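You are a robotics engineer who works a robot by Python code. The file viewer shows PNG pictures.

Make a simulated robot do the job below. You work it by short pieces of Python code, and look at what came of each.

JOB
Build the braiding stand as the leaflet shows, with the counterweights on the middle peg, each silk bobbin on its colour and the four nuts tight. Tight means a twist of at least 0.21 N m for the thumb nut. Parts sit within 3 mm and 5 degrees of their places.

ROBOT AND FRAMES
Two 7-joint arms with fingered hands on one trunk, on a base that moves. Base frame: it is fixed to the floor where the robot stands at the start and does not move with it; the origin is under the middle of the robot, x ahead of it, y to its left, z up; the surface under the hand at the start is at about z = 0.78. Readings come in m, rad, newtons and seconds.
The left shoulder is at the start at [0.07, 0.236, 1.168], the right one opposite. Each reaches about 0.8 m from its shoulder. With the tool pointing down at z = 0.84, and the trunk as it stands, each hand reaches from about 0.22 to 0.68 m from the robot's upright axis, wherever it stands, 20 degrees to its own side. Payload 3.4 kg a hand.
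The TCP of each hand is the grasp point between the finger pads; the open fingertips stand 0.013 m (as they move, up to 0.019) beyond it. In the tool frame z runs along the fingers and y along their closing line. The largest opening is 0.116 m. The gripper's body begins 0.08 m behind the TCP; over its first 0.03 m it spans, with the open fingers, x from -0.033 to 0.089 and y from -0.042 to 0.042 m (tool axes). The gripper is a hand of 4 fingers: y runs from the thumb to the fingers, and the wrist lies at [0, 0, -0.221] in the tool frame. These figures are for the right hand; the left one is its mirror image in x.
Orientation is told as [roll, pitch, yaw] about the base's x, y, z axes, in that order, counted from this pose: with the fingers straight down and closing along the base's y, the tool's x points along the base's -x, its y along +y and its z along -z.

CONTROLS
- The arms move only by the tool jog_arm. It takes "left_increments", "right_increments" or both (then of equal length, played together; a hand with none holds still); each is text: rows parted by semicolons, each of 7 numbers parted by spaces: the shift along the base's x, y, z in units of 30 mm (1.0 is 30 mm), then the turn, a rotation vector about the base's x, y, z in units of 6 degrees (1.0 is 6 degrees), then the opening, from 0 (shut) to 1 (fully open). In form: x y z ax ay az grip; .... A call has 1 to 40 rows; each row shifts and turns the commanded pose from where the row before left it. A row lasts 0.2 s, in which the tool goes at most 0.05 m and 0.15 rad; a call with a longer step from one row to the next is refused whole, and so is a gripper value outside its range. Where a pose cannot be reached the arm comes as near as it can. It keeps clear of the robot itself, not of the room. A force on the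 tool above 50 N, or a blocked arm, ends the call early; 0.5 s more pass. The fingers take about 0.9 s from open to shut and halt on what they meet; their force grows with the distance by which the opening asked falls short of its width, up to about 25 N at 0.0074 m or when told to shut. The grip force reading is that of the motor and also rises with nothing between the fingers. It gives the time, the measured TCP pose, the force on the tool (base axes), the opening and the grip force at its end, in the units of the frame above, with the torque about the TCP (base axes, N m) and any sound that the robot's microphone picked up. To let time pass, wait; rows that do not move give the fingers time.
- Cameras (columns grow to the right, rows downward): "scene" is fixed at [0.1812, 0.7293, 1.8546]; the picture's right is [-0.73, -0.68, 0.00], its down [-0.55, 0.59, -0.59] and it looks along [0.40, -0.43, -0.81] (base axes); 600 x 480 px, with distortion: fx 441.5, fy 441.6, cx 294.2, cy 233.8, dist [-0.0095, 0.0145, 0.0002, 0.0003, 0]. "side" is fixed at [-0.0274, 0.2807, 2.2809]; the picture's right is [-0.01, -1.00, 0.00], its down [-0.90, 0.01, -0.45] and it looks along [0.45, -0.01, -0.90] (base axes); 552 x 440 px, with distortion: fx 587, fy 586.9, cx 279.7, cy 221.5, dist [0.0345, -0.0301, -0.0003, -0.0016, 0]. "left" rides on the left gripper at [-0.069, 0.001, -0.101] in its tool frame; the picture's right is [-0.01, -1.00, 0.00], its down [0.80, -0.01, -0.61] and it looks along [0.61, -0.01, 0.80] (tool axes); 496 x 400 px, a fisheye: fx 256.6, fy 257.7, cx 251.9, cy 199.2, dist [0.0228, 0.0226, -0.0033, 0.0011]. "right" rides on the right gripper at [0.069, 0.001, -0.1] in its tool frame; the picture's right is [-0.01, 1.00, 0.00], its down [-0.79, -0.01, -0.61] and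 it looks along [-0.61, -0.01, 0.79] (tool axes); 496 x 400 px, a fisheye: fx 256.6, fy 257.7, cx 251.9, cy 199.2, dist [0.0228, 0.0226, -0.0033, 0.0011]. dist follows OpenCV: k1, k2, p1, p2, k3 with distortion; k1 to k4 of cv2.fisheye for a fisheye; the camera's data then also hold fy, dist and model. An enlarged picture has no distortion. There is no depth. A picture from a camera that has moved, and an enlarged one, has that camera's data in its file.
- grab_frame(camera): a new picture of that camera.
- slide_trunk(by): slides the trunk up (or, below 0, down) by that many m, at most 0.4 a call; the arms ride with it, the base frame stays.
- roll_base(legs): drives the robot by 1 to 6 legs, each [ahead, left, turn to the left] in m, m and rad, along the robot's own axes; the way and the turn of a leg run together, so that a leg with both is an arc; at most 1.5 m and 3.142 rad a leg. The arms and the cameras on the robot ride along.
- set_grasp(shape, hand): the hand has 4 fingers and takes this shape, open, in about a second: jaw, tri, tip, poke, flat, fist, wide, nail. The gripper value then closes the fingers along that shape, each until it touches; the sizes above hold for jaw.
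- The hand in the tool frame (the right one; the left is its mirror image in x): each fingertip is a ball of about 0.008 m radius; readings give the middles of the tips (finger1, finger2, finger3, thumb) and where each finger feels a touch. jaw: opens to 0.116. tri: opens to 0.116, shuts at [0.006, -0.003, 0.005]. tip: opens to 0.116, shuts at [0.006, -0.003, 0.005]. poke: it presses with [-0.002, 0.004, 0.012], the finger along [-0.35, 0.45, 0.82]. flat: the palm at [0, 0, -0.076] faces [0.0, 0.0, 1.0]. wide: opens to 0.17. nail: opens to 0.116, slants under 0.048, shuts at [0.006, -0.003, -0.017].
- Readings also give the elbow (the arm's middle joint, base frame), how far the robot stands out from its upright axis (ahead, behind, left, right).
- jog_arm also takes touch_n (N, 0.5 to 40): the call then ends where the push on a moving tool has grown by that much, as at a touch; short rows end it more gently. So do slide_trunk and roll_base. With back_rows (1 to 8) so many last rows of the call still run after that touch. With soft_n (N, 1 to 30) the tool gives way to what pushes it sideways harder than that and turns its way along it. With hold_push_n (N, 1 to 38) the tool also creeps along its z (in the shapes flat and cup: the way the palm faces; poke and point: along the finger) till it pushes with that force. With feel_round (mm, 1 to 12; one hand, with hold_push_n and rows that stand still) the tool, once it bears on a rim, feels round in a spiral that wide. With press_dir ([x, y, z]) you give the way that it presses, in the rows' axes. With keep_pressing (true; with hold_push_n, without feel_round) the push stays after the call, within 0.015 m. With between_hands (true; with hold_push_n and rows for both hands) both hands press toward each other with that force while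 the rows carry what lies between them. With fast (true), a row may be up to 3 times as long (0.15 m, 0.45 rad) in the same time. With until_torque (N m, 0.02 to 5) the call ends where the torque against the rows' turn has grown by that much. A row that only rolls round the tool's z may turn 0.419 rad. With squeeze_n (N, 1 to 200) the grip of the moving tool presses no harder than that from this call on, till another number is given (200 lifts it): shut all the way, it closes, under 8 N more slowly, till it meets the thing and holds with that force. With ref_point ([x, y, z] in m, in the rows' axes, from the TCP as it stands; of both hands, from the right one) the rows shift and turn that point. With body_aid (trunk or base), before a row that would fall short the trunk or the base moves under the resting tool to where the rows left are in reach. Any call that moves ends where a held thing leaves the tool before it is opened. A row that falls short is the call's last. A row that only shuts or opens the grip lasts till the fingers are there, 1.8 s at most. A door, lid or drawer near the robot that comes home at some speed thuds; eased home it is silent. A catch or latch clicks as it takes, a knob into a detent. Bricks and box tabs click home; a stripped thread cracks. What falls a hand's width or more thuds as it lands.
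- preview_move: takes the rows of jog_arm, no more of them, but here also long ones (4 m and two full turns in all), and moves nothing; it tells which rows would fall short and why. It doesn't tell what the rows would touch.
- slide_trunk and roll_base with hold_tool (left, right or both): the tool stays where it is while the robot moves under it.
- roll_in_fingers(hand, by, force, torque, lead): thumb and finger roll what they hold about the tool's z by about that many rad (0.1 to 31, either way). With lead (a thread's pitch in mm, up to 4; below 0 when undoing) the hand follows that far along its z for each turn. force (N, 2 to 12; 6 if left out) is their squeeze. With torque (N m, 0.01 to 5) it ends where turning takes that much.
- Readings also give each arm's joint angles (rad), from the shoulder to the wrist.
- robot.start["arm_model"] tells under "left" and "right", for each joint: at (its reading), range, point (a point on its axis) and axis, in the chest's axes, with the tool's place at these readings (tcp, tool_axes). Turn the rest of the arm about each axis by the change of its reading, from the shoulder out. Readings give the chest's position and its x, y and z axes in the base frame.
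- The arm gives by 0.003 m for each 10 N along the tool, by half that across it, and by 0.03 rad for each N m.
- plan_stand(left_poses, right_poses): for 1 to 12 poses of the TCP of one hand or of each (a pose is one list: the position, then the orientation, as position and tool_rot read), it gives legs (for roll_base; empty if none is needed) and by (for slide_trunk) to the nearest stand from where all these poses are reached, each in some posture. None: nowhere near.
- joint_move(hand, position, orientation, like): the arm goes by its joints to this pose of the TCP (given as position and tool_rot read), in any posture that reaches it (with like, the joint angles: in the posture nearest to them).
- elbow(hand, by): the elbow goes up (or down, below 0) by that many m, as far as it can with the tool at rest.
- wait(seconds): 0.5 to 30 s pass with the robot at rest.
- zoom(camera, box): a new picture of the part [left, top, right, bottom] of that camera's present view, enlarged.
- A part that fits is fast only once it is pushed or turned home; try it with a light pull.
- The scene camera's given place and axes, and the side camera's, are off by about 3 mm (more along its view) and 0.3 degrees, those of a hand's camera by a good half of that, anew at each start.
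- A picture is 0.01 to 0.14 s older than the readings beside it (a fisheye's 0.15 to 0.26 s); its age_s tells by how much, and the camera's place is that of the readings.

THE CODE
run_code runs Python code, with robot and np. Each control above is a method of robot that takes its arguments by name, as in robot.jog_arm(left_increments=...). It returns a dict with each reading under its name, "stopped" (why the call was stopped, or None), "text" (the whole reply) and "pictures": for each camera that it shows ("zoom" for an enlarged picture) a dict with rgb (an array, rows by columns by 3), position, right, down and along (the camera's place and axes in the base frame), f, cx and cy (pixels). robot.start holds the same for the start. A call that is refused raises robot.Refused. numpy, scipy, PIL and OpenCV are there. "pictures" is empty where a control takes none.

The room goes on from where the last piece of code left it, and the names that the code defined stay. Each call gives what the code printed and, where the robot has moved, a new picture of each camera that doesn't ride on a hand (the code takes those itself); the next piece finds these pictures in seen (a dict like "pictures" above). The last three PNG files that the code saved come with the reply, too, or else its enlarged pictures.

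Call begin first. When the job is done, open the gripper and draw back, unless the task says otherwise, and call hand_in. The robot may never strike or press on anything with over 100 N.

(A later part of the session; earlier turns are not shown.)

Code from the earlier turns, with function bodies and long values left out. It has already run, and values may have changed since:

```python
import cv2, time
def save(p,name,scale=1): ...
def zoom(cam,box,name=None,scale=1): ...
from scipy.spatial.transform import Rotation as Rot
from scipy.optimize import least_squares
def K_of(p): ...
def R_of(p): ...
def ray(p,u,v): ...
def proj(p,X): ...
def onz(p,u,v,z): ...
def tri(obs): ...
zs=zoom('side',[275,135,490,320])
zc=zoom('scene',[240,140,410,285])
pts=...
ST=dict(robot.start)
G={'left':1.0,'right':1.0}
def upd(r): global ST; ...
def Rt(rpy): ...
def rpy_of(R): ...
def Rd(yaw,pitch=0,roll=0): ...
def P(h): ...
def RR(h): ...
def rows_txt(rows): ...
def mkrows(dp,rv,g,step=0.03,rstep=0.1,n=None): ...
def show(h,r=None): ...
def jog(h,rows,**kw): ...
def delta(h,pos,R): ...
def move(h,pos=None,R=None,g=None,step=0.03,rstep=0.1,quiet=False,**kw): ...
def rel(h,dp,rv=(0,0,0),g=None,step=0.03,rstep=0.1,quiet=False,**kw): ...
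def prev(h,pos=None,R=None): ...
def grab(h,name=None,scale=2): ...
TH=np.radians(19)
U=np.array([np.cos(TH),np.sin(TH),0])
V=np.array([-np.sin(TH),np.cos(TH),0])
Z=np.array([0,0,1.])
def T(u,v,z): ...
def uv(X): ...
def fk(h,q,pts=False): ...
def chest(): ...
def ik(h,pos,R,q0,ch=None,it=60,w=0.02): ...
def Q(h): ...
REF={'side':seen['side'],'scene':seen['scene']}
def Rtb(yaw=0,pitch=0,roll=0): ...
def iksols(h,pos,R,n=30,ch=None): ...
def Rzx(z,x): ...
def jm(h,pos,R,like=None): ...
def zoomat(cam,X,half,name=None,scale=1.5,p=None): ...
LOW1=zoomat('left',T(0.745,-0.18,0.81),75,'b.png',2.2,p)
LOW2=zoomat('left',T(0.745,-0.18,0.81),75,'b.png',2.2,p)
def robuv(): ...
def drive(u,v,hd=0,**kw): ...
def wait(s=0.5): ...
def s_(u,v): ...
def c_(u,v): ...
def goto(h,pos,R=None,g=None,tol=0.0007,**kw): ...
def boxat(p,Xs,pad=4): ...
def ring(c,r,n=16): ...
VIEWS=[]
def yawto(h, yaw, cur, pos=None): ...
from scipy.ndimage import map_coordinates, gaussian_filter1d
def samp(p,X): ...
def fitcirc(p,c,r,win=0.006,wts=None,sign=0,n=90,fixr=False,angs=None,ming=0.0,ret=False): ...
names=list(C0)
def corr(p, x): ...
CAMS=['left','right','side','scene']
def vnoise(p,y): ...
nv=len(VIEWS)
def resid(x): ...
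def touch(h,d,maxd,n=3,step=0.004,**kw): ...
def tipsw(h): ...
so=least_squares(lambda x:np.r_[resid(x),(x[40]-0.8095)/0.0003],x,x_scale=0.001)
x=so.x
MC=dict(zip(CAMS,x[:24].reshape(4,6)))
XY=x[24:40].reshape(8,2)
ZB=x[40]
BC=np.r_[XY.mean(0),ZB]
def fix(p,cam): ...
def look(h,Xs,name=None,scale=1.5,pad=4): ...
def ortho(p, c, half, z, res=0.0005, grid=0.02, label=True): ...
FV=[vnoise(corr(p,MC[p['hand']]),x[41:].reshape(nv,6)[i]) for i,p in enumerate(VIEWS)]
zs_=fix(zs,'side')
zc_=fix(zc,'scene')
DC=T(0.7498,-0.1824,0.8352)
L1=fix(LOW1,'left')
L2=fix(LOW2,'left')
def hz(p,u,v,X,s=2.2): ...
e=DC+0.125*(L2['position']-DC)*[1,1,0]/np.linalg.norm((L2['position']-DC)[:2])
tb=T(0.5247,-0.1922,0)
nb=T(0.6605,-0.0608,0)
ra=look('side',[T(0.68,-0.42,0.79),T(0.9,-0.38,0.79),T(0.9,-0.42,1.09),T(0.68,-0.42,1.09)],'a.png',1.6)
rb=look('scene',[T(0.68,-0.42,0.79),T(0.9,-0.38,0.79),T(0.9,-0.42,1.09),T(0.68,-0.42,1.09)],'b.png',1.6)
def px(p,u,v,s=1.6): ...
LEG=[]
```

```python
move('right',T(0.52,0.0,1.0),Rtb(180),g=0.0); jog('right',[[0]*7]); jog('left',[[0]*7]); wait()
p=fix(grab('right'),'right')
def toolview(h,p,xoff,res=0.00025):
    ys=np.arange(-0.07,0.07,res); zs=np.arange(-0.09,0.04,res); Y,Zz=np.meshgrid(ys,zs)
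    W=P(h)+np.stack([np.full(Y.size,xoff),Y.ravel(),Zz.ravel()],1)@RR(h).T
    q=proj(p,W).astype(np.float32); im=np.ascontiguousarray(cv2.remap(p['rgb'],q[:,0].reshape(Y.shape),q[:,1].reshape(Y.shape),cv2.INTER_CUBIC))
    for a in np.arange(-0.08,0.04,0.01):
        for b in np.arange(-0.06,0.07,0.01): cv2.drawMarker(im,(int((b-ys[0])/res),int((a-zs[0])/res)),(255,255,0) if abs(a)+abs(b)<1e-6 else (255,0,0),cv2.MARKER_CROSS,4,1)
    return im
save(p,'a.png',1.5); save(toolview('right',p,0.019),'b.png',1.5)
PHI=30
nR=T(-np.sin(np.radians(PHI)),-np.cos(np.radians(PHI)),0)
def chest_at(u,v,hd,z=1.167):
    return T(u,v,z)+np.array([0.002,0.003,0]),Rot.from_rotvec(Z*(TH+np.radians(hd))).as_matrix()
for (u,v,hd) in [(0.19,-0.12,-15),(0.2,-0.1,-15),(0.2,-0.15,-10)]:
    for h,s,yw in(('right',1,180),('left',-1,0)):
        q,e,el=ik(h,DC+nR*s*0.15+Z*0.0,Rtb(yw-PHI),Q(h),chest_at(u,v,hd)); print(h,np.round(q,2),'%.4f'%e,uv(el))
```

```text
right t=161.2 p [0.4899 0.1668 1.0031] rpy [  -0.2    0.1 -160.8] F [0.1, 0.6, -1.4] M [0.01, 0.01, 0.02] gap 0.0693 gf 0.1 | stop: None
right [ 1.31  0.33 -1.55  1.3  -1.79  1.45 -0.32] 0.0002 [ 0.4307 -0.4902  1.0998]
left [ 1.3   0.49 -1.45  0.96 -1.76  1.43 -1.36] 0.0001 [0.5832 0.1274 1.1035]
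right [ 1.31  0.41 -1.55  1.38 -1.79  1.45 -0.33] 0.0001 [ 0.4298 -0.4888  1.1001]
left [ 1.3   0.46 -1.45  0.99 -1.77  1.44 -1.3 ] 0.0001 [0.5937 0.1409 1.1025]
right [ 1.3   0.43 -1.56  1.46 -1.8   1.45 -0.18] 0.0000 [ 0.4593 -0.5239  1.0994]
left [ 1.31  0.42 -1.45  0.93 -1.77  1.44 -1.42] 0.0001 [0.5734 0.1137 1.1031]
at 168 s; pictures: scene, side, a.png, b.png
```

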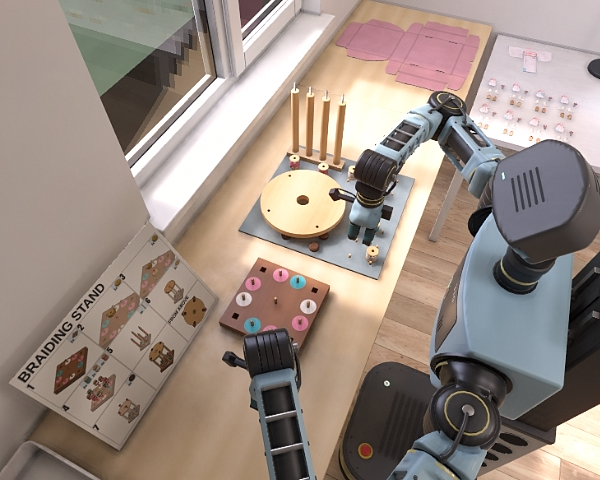

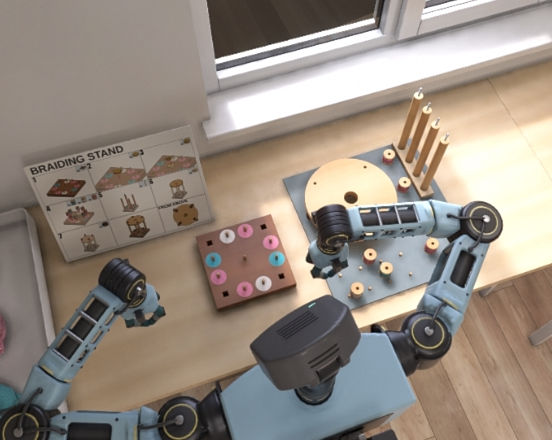

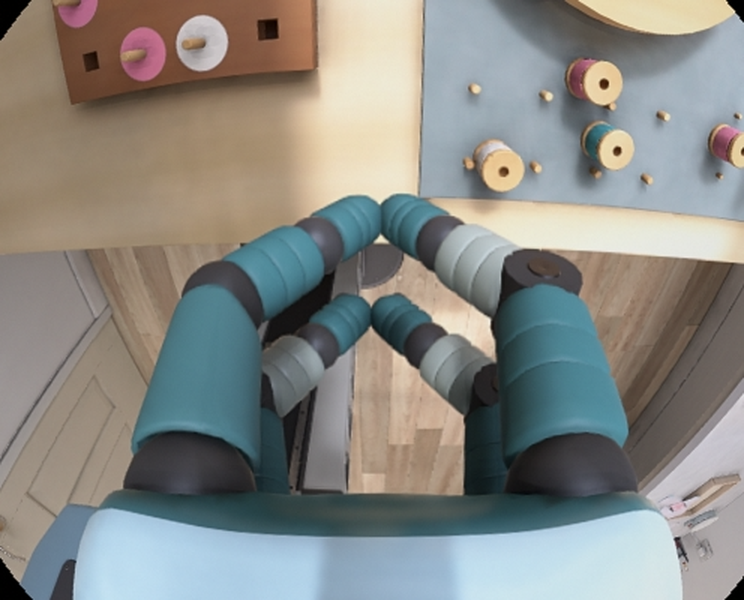

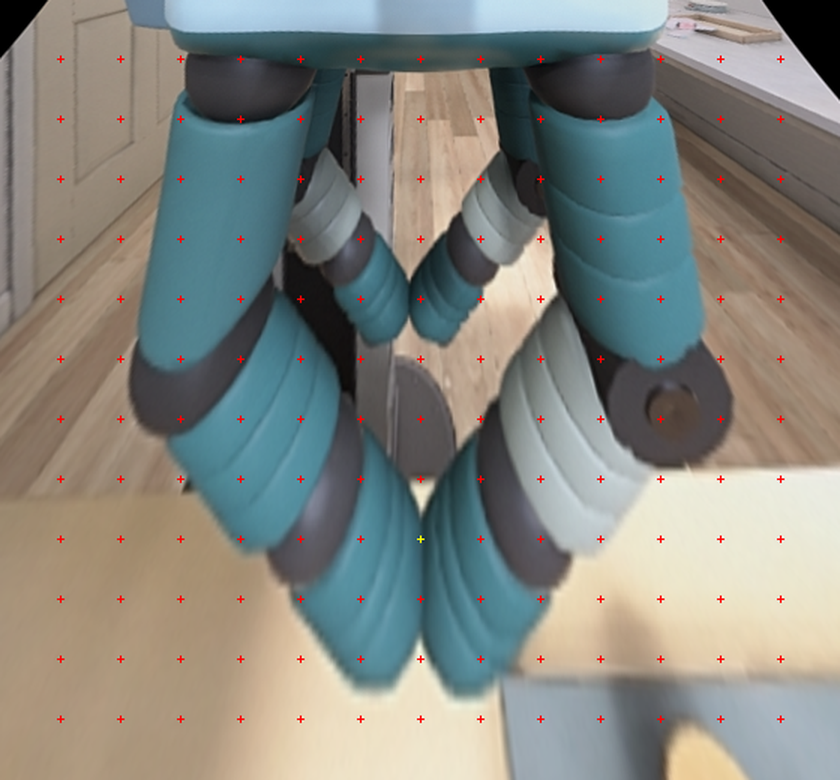

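```python
PHI=35; nR=T(-np.sin(np.radians(PHI)),-np.cos(np.radians(PHI)),0)
def Rcam(h,d):
    # fingers down, camera on the side d
    d=np.array(d,float); return Rzx(-Z,d if h=='right' else -d)
DC=T(0.7497,-0.1824,0.8352)
move('right',T(0.50,0.0,1.0),Rcam('right',Rot.from_rotvec(Z*np.radians(18)).apply(nR)),g=0.3,rstep=0.14)
move('left',T(0.55,0.38,1.0),Rcam('left',Rot.from_rotvec(Z*np.radians(18)).apply(-nR)),g=0.3,rstep=0.14)
drive(0.185,-0.12,-18); print(ST['stands out'])
prev('left',DC-nR*0.168+Z*0.0,Rcam('left',-nR)); prev('right',DC+nR*0.168,Rcam('right',nR))
```

```text
right t=171.0 p [0.4735 0.1622 0.9989] rpy [-0.2 -0.1 92.1] F [0.0, -1.2, 0.0] M [0.02, 0.03, 0.0] gap 0.0344 gf 0.0 | stop: None
left t=173.5 p [0.3959 0.5379 0.9991] rpy [ 0.  -0.2 91.9] F [0.0, 1.0, 0.7] M [0.03, 0.04, 0.02] gap 0.0338 gf 0.1 | stop: None
robot [  0.1876  -0.1119 -17.3384] None
[0.432, 0.263, 0.547, 0.509]
every row is in reach
left fingertips at the last pose, as now bent (base frame): [[0.798, 0.258, 0.83], [0.788, 0.221, 0.83], [0.836, 0.208, 0.83], [0.846, 0.244, 0.83]]
every row is in reach
right fingertips at the last pose, as now bent (base frame): [[0.693, -0.101, 0.829], [0.703, -0.064, 0.829], [0.751, -0.078, 0.829], [0.742, -0.115, 0.829]]
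at 177 s; pictures: scene, side
```

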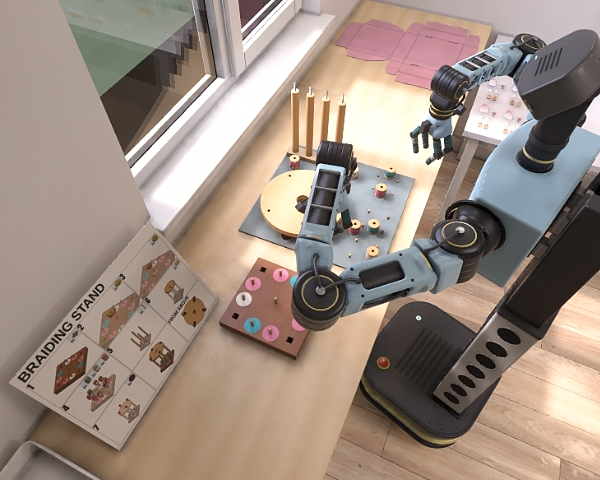

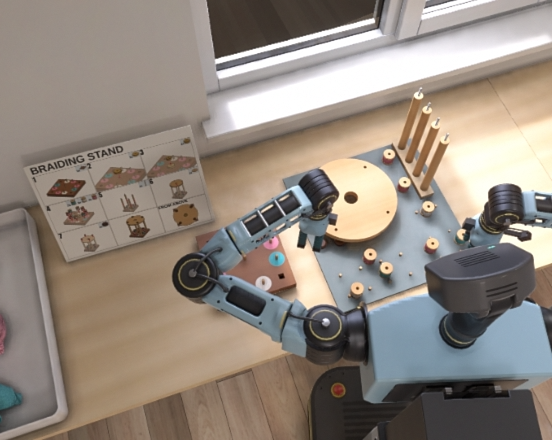

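```python
def at(X,z): return np.array([X[0],X[1],z])
goto('left',at(DC-nR*0.163,0.885),Rcam('left',-nR))
move('right',T(0.56,-0.30,0.92),Rcam('right',nR))
goto('right',at(DC+nR*0.163,0.885),Rcam('right',nR))
wait()
grab('left','a.png',1.5); grab('right','b.png',1.5)
look('side',ring(T(0.72,-0.33,0.98),0.17),'c.png')
print(uv(ST['right_elbow']),uv(ST['left_elbow']),Q('left'),Q('right'))
```

```text
left t=180.0 p [0.8137 0.2292 0.8831] rpy [-0.4  0.1 73.8] F [0.3, 0.1, 0.3] M [0.01, 0.01, -0.01] gap 0.0338 gf 0.1 | stop: None
right t=181.5 p [ 0.6279 -0.1015  0.9206] rpy [ 0.3  0.1 74.1] F [-0.5, -0.6, -0.1] M [-0.03, -0.01, 0.02] gap 0.0344 gf 0.0 | stop: None
right t=183.9 p [ 0.7255 -0.0851  0.8832] rpy [-0.1  0.1 74.1] F [0.5, 0.0, 0.1] M [0.01, 0.01, -0.01] gap 0.0344 gf 0.0 | stop: None
[ 0.4131 -0.5062  1.1319] [0.5923 0.1316 1.1268] [ 1.358  0.557 -1.389  0.981 -1.758  1.517  0.101] [ 1.41   0.353 -1.557  1.415 -1.717  1.503  1.37 ]
at 184 s; pictures: scene, side, a.png, b.png, c.png
```

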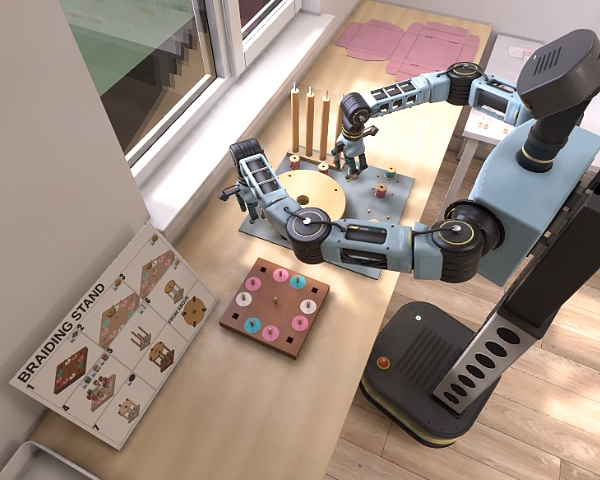

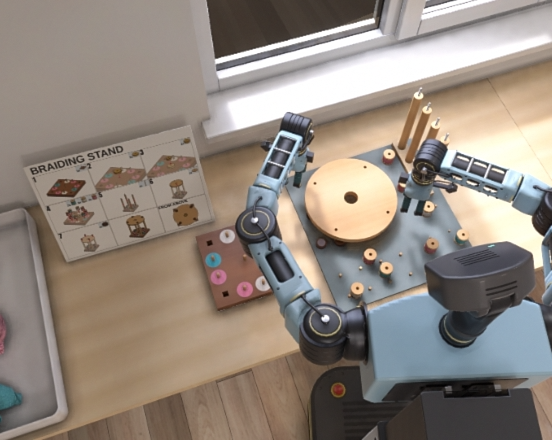

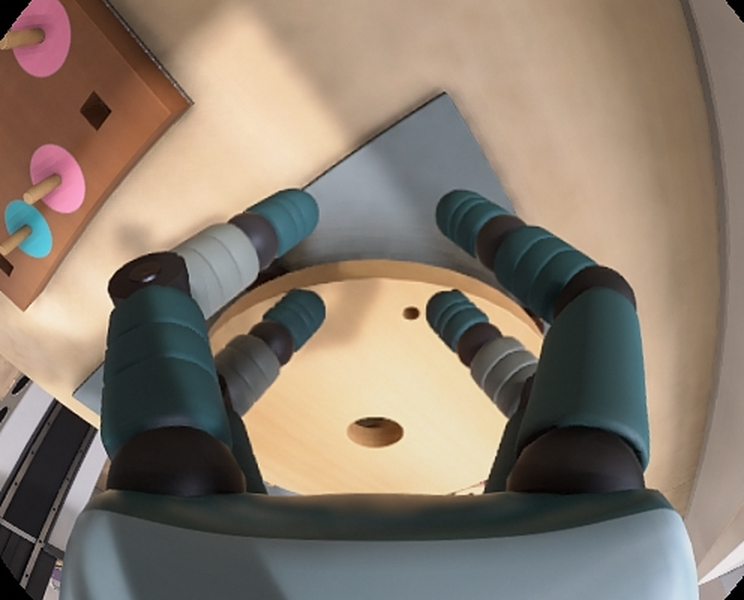

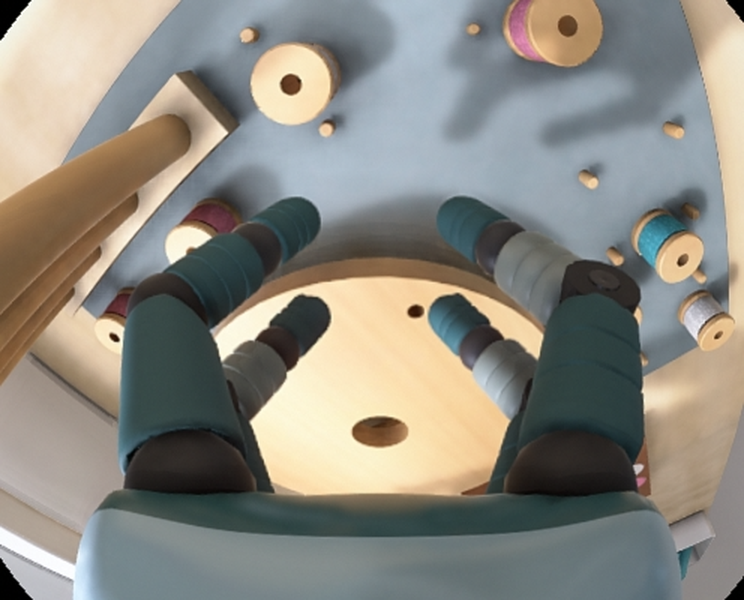

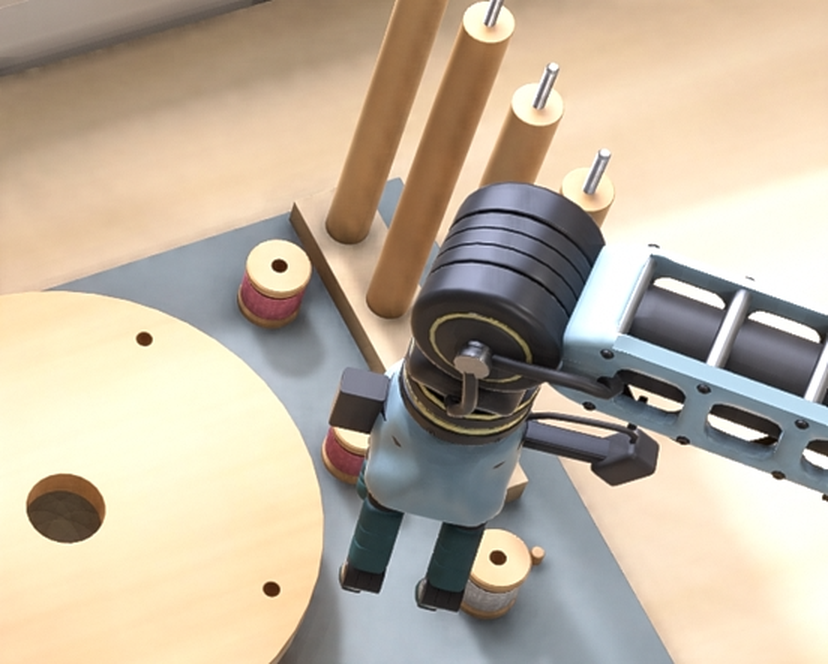

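```python
for h,s in(('left',-1),('right',1)):
    goto(h,at(DC+s*nR*0.163,0.8325),Rcam(h,s*nR),step=0.005,touch_n=5)
    goto(h,at(DC+s*nR*0.157,0.8325),Rcam(h,s*nR),step=0.003)
def both(dp,rv=(0,0,0),n=None,step=0.01,rstep=0.03,tail=0,**kw):
    rl=mkrows(dp,rv,G['left'],step,rstep,n)+[[0]*6+[G['left']]]*tail; rr=mkrows(dp,rv,G['right'],step,rstep,n)+[[0]*6+[G['right']]]*tail
    r=upd(robot.jog_arm(left_increments=rows_txt(rl),right_increments=rows_txt(rr),**kw)); show('left'); show('right')
    print('dist',np.linalg.norm(P('left')-P('right')),'mid',uv((P('left')+P('right'))/2),r.get('left_mean force'),r.get('right_mean force')); return r
def mid(): return [float(a) for a in (P('left')-P('right'))/2]
r=both([0,0,0],n=10,between_hands=True,hold_push_n=15,ref_point=mid())
print(r['text'][:600])
wait(); grab('left','a.png',1.5); grab('right','b.png',1.5); print(ST['left_mean force'],ST['right_mean force'])
```

```text
left t=188.3 p [0.813  0.2265 0.8335] rpy [ 0.1 -0.1 74.1] F [0.0, 0.3, -0.8] M [0.0, 0.01, 0.01] gap 0.0338 gf 0.1 | stop: None
left t=190.3 p [0.8114 0.2239 0.8327] rpy [ 0.2 -0.3 73.9] F [0.1, -0.1, -0.8] M [-0.03, -0.02, -0.01] gap 0.0338 gf 0.0 | stop: None
right t=194.1 p [ 0.7234 -0.0855  0.8312] rpy [-0.3 -0.4 73.6] F [0.1, 0.4, 0.3] M [0.05, -0.02, 0.03] gap 0.0344 gf 0.1 | stop: None
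right t=196.4 p [ 0.7239 -0.0786  0.8328] rpy [-0.2 -0.2 74.1] F [-1.2, -0.2, -0.6] M [-0.01, -0.01, 0.0] gap 0.0344 gf 0.1 | stop: None
left t=198.9 p [0.8096 0.2173 0.8331] rpy [ 0.  -0.5 74.3] F [4.2, 14.7, 1.4] M [0.0, 0.01, -0.02] gap 0.0343 gf 0.0 | stop: None
right t=198.9 p [ 0.7271 -0.0746  0.8304] rpy [ 0.   0.4 73.9] F [-5.6, -16.0, 1.7] M [-0.02, -0.01, 0.03] gap 0.0345 gf 0.0 | stop: None
dist 0.3033465839596681 mid [ 0.7497 -0.1827  0.8317] [3.54, 10.42, -0.3] [-4.13, -13.51, 1.48]
time: 198.9
left_position: [0.8096, 0.2173, 0.8331]
left_tool_rot: [0.0, -0.009, 1.296]
left_contact_force: [4.2, 14.7, 1.4]
left_mean force: [3.54, 10.42, -0.3]
left_moment: [0.0, 0.01, -0.02]
left_finger_gap: 0.0343
left_grip_force: 0.0
left_shape: jaw
left_fingertips: [[-0.0193, 0.0252, 0.005], [0.0194, 0.0251, 0.0055], [0.0181, -0.0254, 0.005], [-0.0193, -0.0245, 0.0048]]
left_touch: [-, [0.0241, 0.0242, 0.0033], [0.024, -0.025, 0.0044], -]
left_joint angles: [1.281, 0.506, -1.419, 0.935, -1.791, 1.428, 0.124]
left_elbow: [0.5177, 0.3047, 1.1071]
right_position: [0.7271, -0.0746, 0.8304]
r
[4.63, 13.46, 0.62] [-5.53, -16.14, 2.27]
at 199 s; pictures: scene, side, a.png, b.png
```

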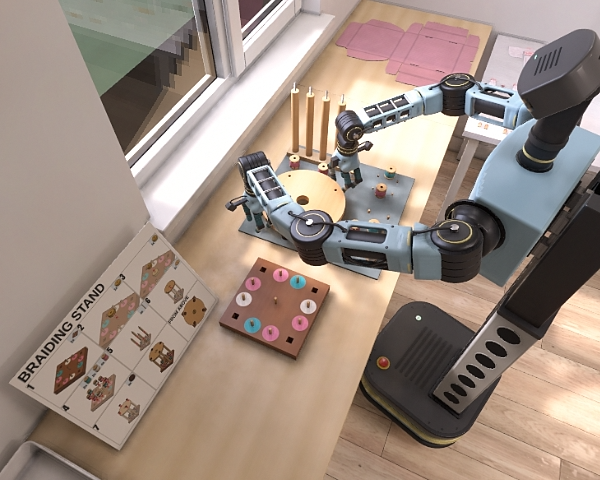

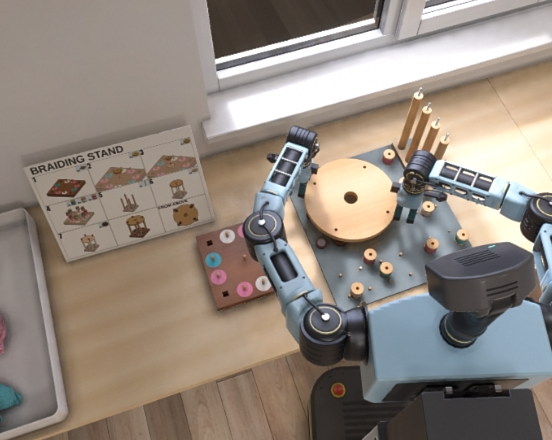

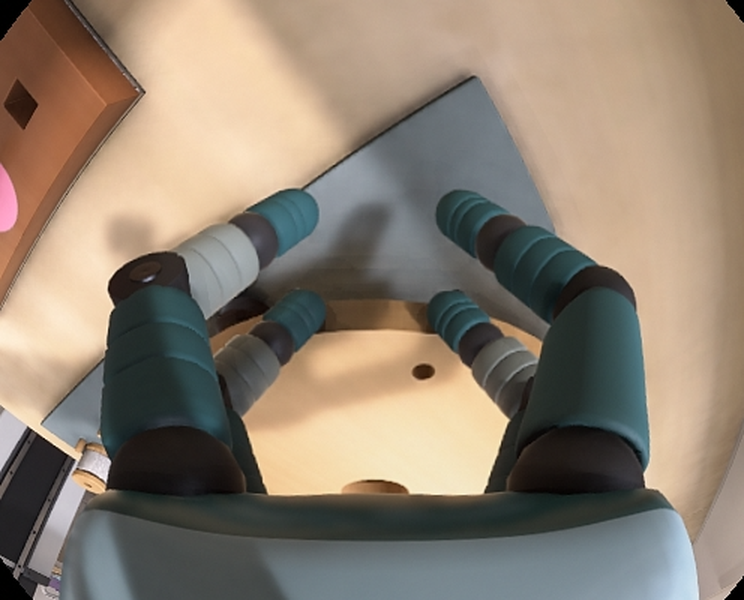

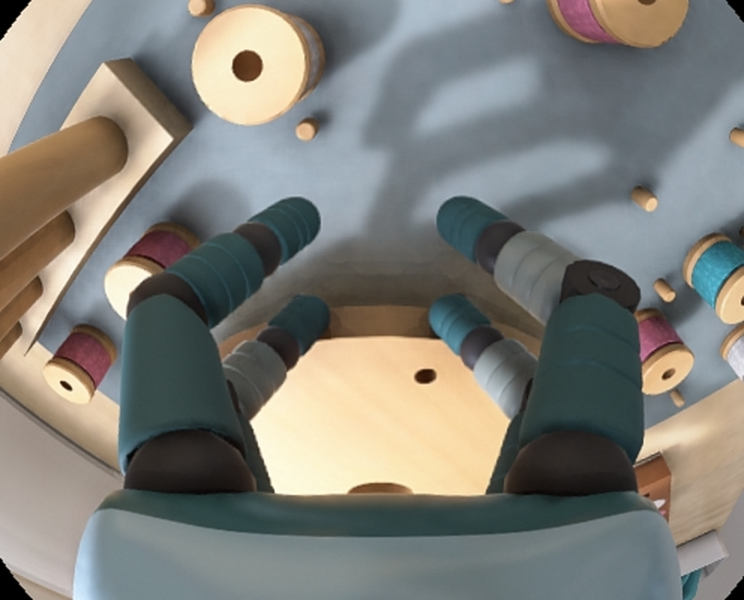

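```python
def disc_in_hand(h):
    # height of the disc's top in the tool frame, from the rim's top edge seen by the hand camera
    p=fix(grab(h),h); sx=-1 if h=='right' else 1
    zs=np.arange(-0.02,0.03,0.0001); out=[]
    W=P(h)+np.stack([np.full(len(zs),sx*0.0217),0*zs,zs],1)@RR(h).T
    v,_=samp(p,W); g=np.abs(gaussian_filter1d(v.sum(1),4,order=1))
    from scipy.signal import find_peaks
    k,_=find_peaks(g,height=g.max()*0.15); return np.round(zs[k]*1000,1)
print(disc_in_hand('left'),disc_in_hand('right'))
r=both([0,0,0.008],n=4,tail=3,between_hands=True,hold_push_n=18,ref_point=mid())
print(disc_in_hand('left'),disc_in_hand('right'))
wait(3); print(ST['left_mean force'],ST['right_mean force'],ST['left_touch'],ST['right_touch'])
print(disc_in_hand('left'),disc_in_hand('right'))
```

```text
[-0.8] [-3.7 13.3]
left t=201.2 p [0.8097 0.2164 0.8379] rpy [ 0.1 -0.7 74.3] F [5.4, 16.5, -3.0] M [0.13, -0.05, 0.0] gap 0.0341 gf 0.0 | stop: None
right t=201.2 p [ 0.7278 -0.0733  0.8379] rpy [ 0.2  0.8 74. ] F [-5.4, -17.5, -2.7] M [-0.13, 0.01, 0.07] gap 0.0348 gf 0.1 | stop: None
dist 0.30105431403652066 mid [ 0.7502 -0.1826  0.8379] [5.11, 17.59, -2.72] [-5.46, -17.75, -2.86]
[-0.2] [-1.7 15.9]
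[5.05, 17.78, -2.72] [-4.97, -17.6, -2.91] [None, [0.0241, 0.026, 0.003], [0.0242, -0.0238, 0.0046], None] [None, [-0.0235, 0.0252, 0.0028], [-0.024, -0.026, 0.0032], None]
[-2.8] [-1.1 15.8]
at 204 s; pictures: scene, side
```

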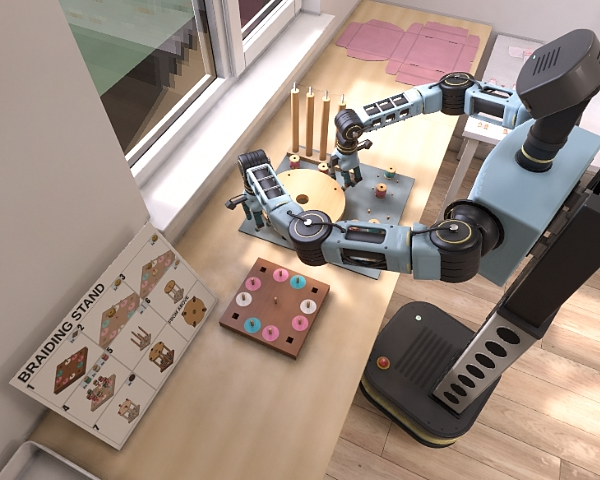

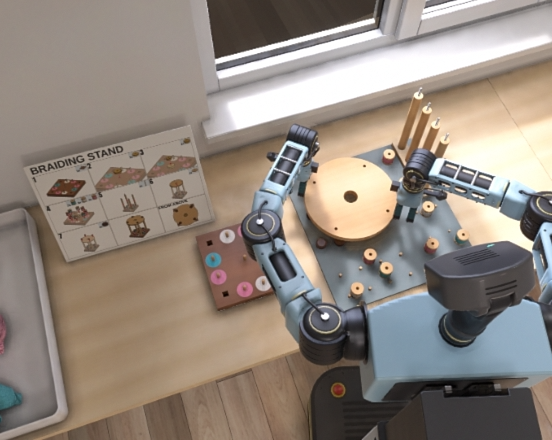

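```python
def handzoom(h): return zoom(h,[190,180,310,270])['rgb']
a1,b1=handzoom('left'),handzoom('right')
wait(5); print(ST['left_mean force'],ST['right_mean force'],P('left'),P('right'))
a2,b2=handzoom('left'),handzoom('right')
save(np.vstack([np.hstack([a1,a2]),np.hstack([b1,b2])]),'a.png')
def edge_rows(im):
    g=im[:,235:262].astype(float).mean((1,2)); d=np.abs(gaussian_filter1d(g,1.5,order=1))
    from scipy.signal import find_peaks
    k,_=find_peaks(d,height=d.max()*0.12); return k
print(edge_rows(a1),edge_rows(a2),edge_rows(b1),edge_rows(b2))
```

```text
[5.11, 17.84, -2.87] [-4.92, -17.75, -3.03] [0.8099 0.2173 0.8384] [ 0.7278 -0.0733  0.8378]
[ 83 126 130 139 220 307 405] [ 84 125 129 138 218 305 404] [146 155 236] [146 156 237]
at 209 s; pictures: scene, side, a.png
```

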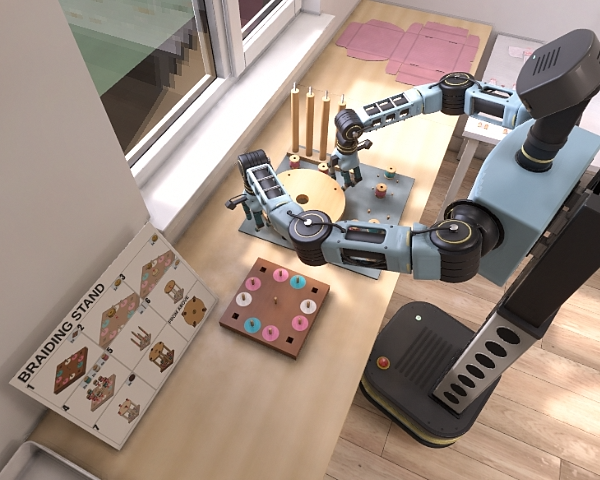

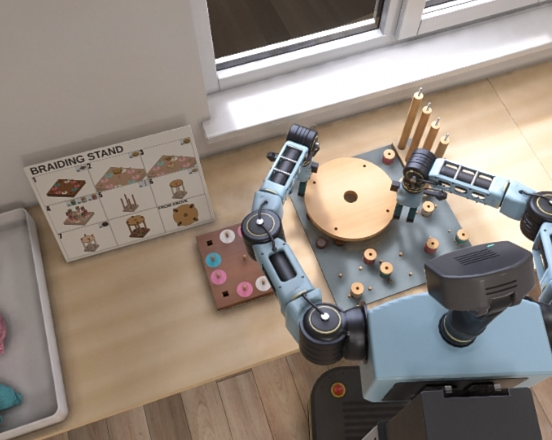

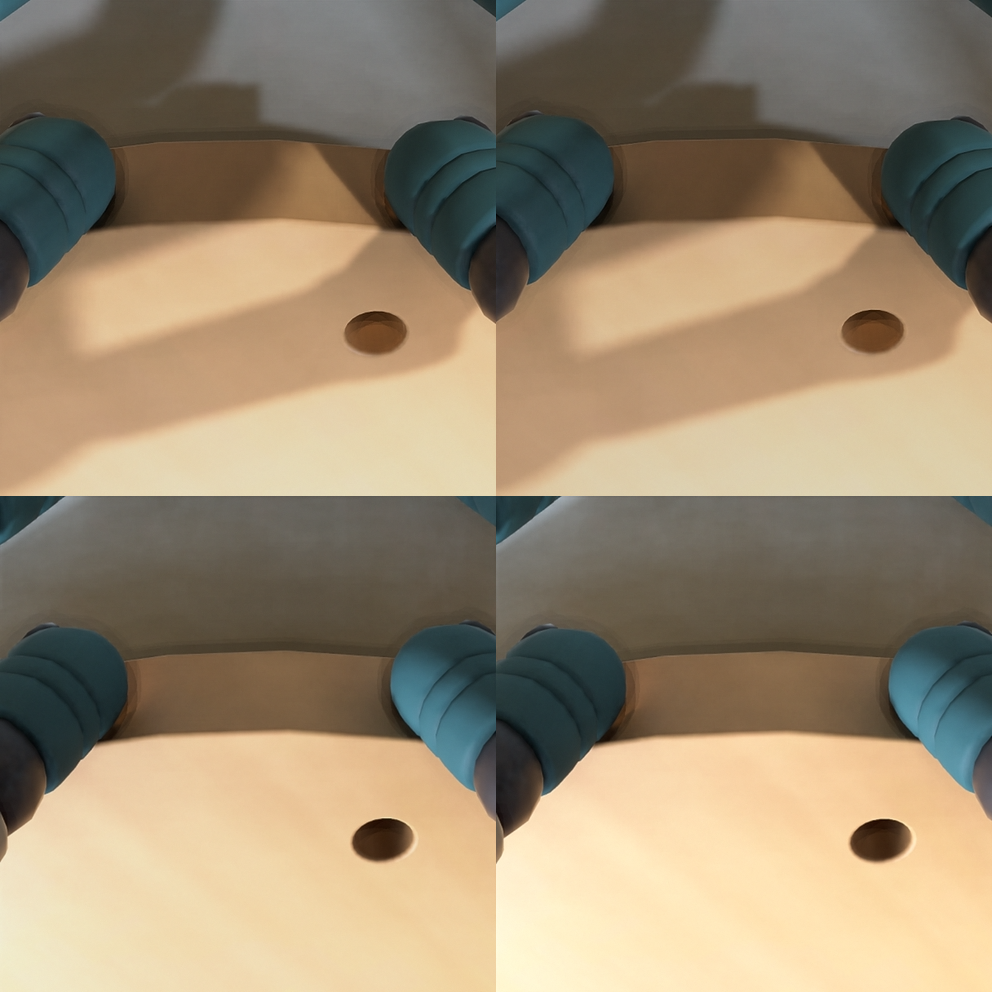

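```python
r=both([0,0,0.05],n=10,tail=2,between_hands=True,hold_push_n=19,ref_point=mid())
print(edge_rows(handzoom('left')),edge_rows(handzoom('right')))
S0=fix(REF['side'],'side'); C0_=fix(REF['scene'],'scene')
print([uv(onz(S0,*a,z)) for a in [(33,215),(68,415)] for z in (0.782,0.83)])
print(uv(tri([(S0,31,213),(C0_,29,442)])[0]))
```

```text
left t=212.0 p [0.8104 0.2164 0.8883] rpy [ 0.2 -0.7 74.2] F [4.3, 17.1, -3.5] M [0.12, -0.02, -0.05] gap 0.0341 gf 0.0 | stop: None
right t=212.0 p [ 0.7271 -0.0743  0.8891] rpy [ 0.1  0.7 74. ] F [-4.6, -17.3, -2.9] M [-0.13, 0.02, -0.03] gap 0.0345 gf 0.1 | stop: None
dist 0.30240042989387433 mid [ 0.75   -0.1831  0.8887] [5.0, 18.72, -2.81] [-5.06, -18.5, -2.77]
[127 134 140 220 307 405] [155 236]
[array([1.0273, 0.6764, 0.782 ]), array([0.9965, 0.6635, 0.83  ]), array([0.4487, 0.6841, 0.782 ]), array([0.4365, 0.671 , 0.83  ])]
[1.0448 0.6818 0.7764]
at 212 s; pictures: scene, side, 252_zoom.png, 253_zoom.png
```

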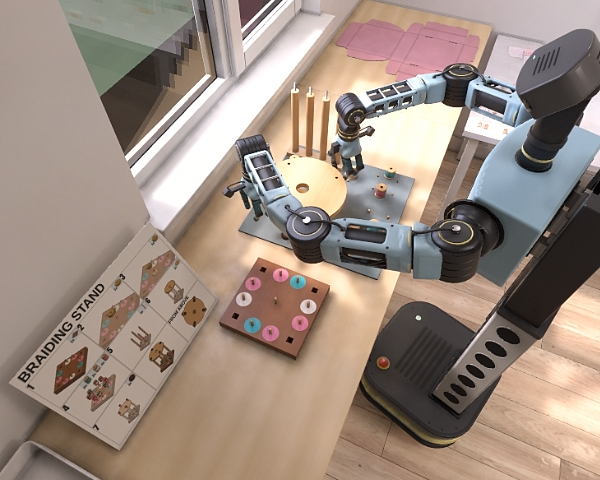

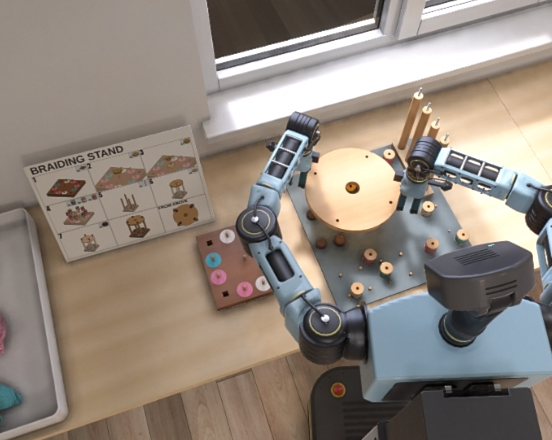

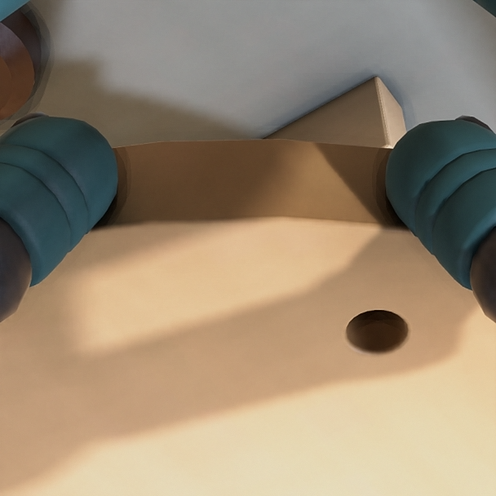

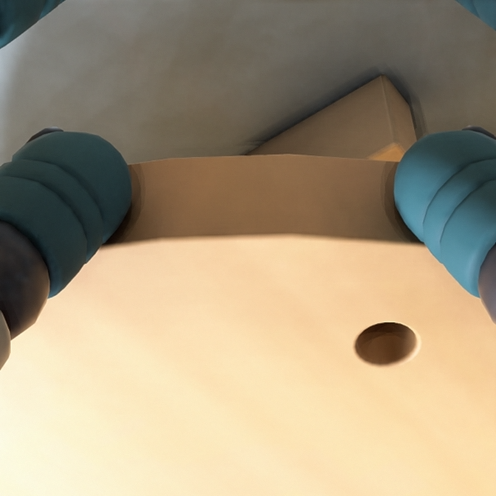

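```python
r0=robuv()
drive(r0[0]-0.04,r0[1]+0.12,r0[2]); show('left'); show('right')
e1,e2=edge_rows(handzoom('left')),edge_rows(handzoom('right')); print(e1,e2)
ok=ST['left_contact_force'][1]>10 and any(abs(e1-220)<8) and any(abs(e2-236)<8)
if ok:
    m=uv((P('left')+P('right'))/2); r1=robuv()
    drive(r1[0]+0.66-m[0],r1[1]+0.46-m[1],r1[2]); show('left'); show('right')
    print(edge_rows(handzoom('left')),edge_rows(handzoom('right')),uv((P('left')+P('right'))/2))
```

```text
robot [  0.1518   0.004  -17.5103] None
left t=214.1 p [0.7334 0.3138 0.8871] rpy [ 0.2 -0.5 74.1] F [3.8, 17.1, -2.6] M [0.17, -0.06, -0.04] gap 0.0341 gf 0.0 | stop: None
right t=214.1 p [0.6491 0.0226 0.8886] rpy [ 0.2  0.7 73.9] F [-4.5, -17.5, -2.3] M [-0.14, 0.04, 0.0] gap 0.0345 gf 0.1 | stop: None
[139 219 306 405] [155 236]
robot [  0.0993   0.5438 -18.2552] None
left t=218.2 p [0.5173 0.8061 0.8892] rpy [ 0.2 -0.6 73.6] F [5.1, 18.4, -2.6] M [0.15, -0.05, -0.06] gap 0.0338 gf 0.1 | stop: None
right t=218.2 p [0.4315 0.5156 0.8882] rpy [ 0.1  0.8 73.3] F [-4.6, -17.1, -3.2] M [-0.12, 0.05, -0.04] gap 0.0343 gf 0.0 | stop: None
[137 140 214 220] [  2  36  43  49  81  85  89 109 121 125 131 136 139 145 156 168 171 176 211 232 238 242 255 262 312 325 356 418 422 442 444 493] [0.6637 0.4704 0.8887]
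at 218 s; pictures: scene, side, 257_zoom.png, 259_zoom.png, 260_zoom.png
```

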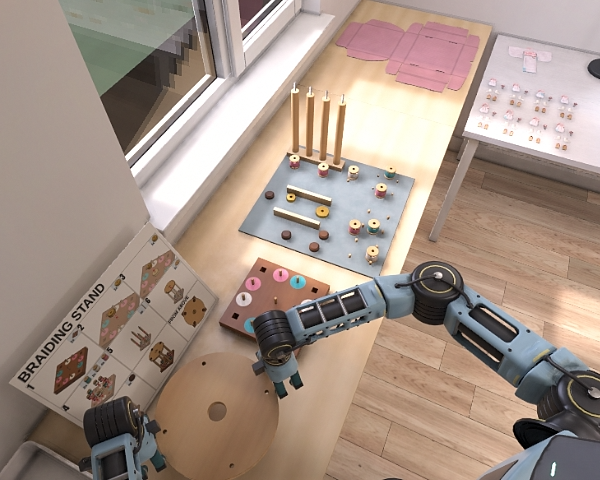

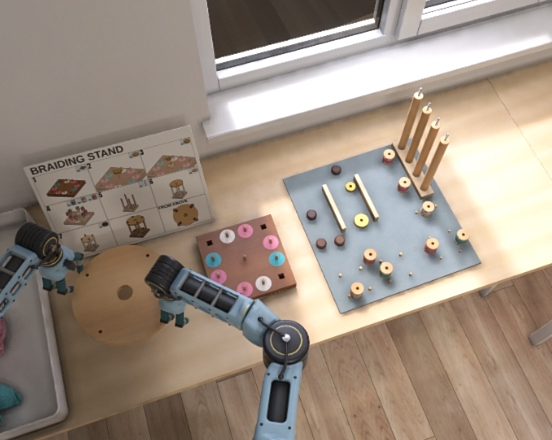

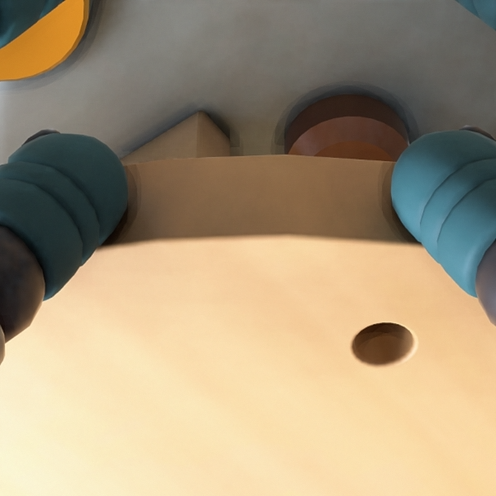

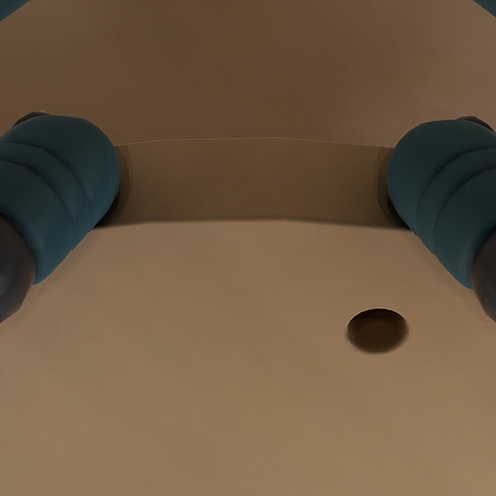

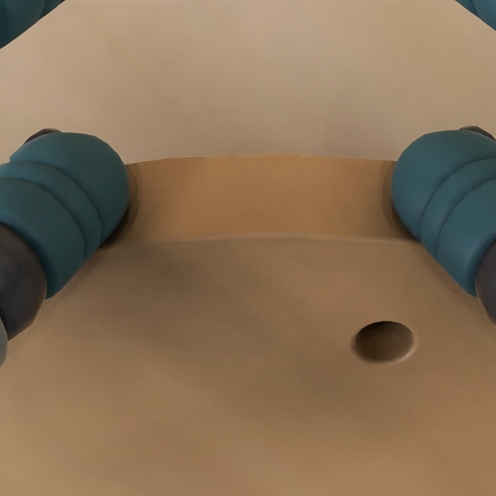

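```python
r=both(V*-0.01+Z*-0.075,n=12,tail=2,between_hands=True,hold_push_n=19,ref_point=mid())
for i in range(12):
    r=both(Z*-0.003,n=2,tail=3,between_hands=True,hold_push_n=19,ref_point=mid())
    if r['left_mean force'][2]+r['right_mean force'][2]>-1.5 or r['stopped']: break
```

```text
left t=221.6 p [0.5206 0.7956 0.815 ] rpy [ 0.2 -0.7 73.6] F [4.7, 17.6, -1.8] M [0.11, -0.06, -0.01] gap 0.0338 gf 0.0 | stop: None
right t=221.6 p [0.435  0.5068 0.8139] rpy [ 0.2  0.9 73.3] F [-5.0, -17.7, -3.1] M [-0.15, 0.05, -0.01] gap 0.0343 gf 0.1 | stop: None
dist 0.3012208658111187 mid [0.6638 0.4602 0.8144] [5.27, 18.02, -3.12] [-5.01, -17.91, -3.09]
left t=222.8 p [0.5207 0.7966 0.8108] rpy [ 0.1 -0.7 73.6] F [5.3, 18.8, -3.8] M [0.1, -0.05, -0.04] gap 0.034 gf 0.1 | stop: None
right t=222.8 p [0.4354 0.5059 0.8093] rpy [ 0.2  0.8 73.4] F [-4.9, -19.0, -2.2] M [-0.13, 0.03, 0.02] gap 0.0343 gf 0.0 | stop: None
dist 0.30296011288616853 mid [0.664  0.4601 0.81  ] [4.99, 17.41, -3.2] [-5.03, -17.56, -3.04]
left t=224.3 p [0.5198 0.7954 0.8092] rpy [ 0.1 -0.7 73.6] F [5.6, 18.6, -2.7] M [0.12, -0.05, -0.01] gap 0.0342 gf 0.0 | stop: None
right t=224.3 p [0.4349 0.5057 0.8075] rpy [ 0.2  0.8 73.4] F [-6.5, -19.4, -3.2] M [-0.11, 0.1, 0.03] gap 0.0343 gf 0.0 | stop: None
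dist 0.30188903590557903 mid [0.6631 0.4597 0.8084] [5.17, 17.85, -3.02] [-5.18, -18.42, -3.21]
left t=225.6 p [0.5196 0.7961 0.8054] rpy [ 0.1 -0.7 73.6] F [5.0, 17.7, -3.7] M [0.12, -0.07, -0.04] gap 0.034 gf 0.0 | stop: None
right t=225.6 p [0.4352 0.5075 0.8051] rpy [ 0.2  0.8 73.4] F [-5.2, -17.7, -3.6] M [-0.12, 0.09, 0.0] gap 0.0343 gf 0.1 | stop: None
dist 0.30068822723877975 mid [0.6636 0.4609 0.8053] [4.92, 18.07, -2.93] [-5.32, -18.01, -3.01]
left t=226.9 p [0.5209 0.797  0.8015] rpy [ 0.2 -0.7 73.6] F [3.9, 19.2, -2.7] M [0.12, -0.02, -0.1] gap 0.034 gf 0.1 | stop: None
right t=226.9 p [0.4357 0.5064 0.8008] rpy [ 0.2  0.8 73.4] F [-4.9, -19.0, -2.7] M [-0.11, 0.04, -0.05] gap 0.0343 gf 0.0 | stop: None
dist 0.30283310585205186 mid [0.6644 0.4605 0.8012] [5.16, 18.58, -2.78] [-5.24, -18.55, -3.19]
left t=228.3 p [0.5207 0.7955 0.8001] rpy [ 0.1 -0.7 73.6] F [5.1, 18.5, -2.4] M [0.15, -0.08, 0.01] gap 0.0339 gf 0.1 | stop: None
right t=228.3 p [0.4344 0.5059 0.798 ] rpy [ 0.3  0.8 73.4] F [-4.7, -18.2, -2.9] M [-0.13, 0.05, 0.02] gap 0.0343 gf 0.1 | stop: None
dist 0.3021924221419193 mid [0.6634 0.4598 0.7991] [5.17, 18.26, -2.91] [-5.28, -18.17, -2.74]
left t=229.6 p [0.5195 0.7961 0.7971] rpy [ 0.1 -0.6 73.6] F [5.6, 18.3, -0.4] M [0.04, -0.07, -0.01] gap 0.0341 gf 0.0 | stop: None
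right t=229.6 p [0.4349 0.505  0.7952] rpy [ 0.1  0.5 73.4] F [-5.4, -19.1, 0.9] M [-0.06, 0.01, -0.01] gap 0.0345 gf 0.0 | stop: None
dist 0.30315009483752436 mid [0.663  0.4597 0.7962] [5.78, 18.78, -0.86] [-5.96, -18.58, 0.56]
at 230 s; pictures: scene, side
```

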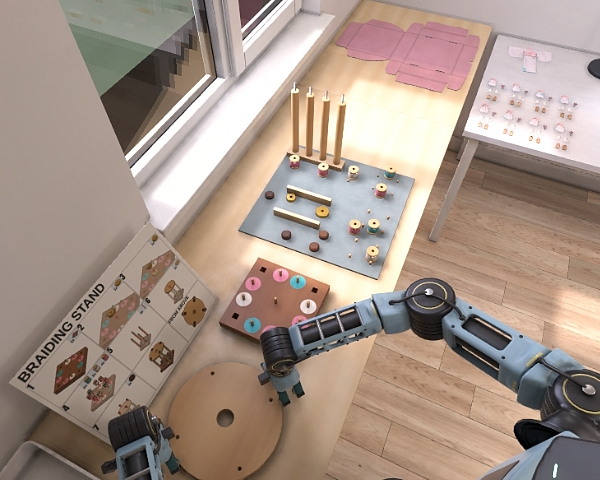

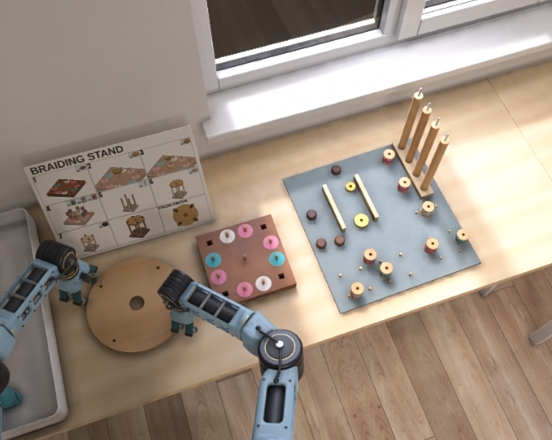

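```python
def part(d,n=6,dz=0):
    a=P('left')-P('right'); a[2]=0; a/=np.linalg.norm(a)
    r=upd(robot.jog_arm(left_increments=rows_txt(mkrows(a*d+Z*dz,[0,0,0],G['left'],n=n)),right_increments=rows_txt(mkrows(-a*d+Z*dz,[0,0,0],G['right'],n=n)))); show('left'); show('right'); return r
part(0.016,8,0.001)
both(Z*0.15,step=0.02)
MS=look('side',ring(T(0.76,-0.16,0.79),0.16),'a.png',1.8); MCn=look('scene',ring(T(0.76,-0.16,0.79),0.16),'b.png',1.8)
```

```text
left t=231.6 p [0.5244 0.8041 0.7983] rpy [ 0.1  0.1 73.4] F [-0.2, 0.8, 0.0] M [0.0, -0.02, -0.01] gap 0.034 gf 0.1 | stop: None
right t=231.6 p [0.4322 0.4972 0.7971] rpy [-0.1  0.  73.4] F [0.9, -0.1, 0.0] M [-0.02, 0.02, 0.04] gap 0.0338 gf 0.2 | stop: None
left t=233.9 p [0.5261 0.8036 0.9462] rpy [ 0.1  0.  73.4] F [0.3, 0.0, 0.4] M [-0.03, 0.03, -0.01] gap 0.0341 gf 0.1 | stop: None
right t=233.9 p [0.4307 0.4975 0.9478] rpy [ 0.1  0.  73.4] F [0.4, 0.3, -0.5] M [0.02, 0.03, 0.0] gap 0.0343 gf 0.0 | stop: None
dist 0.32062584112950093 mid [0.6641 0.4594 0.947 ] None None
at 234 s; pictures: scene, side, a.png, b.png
```

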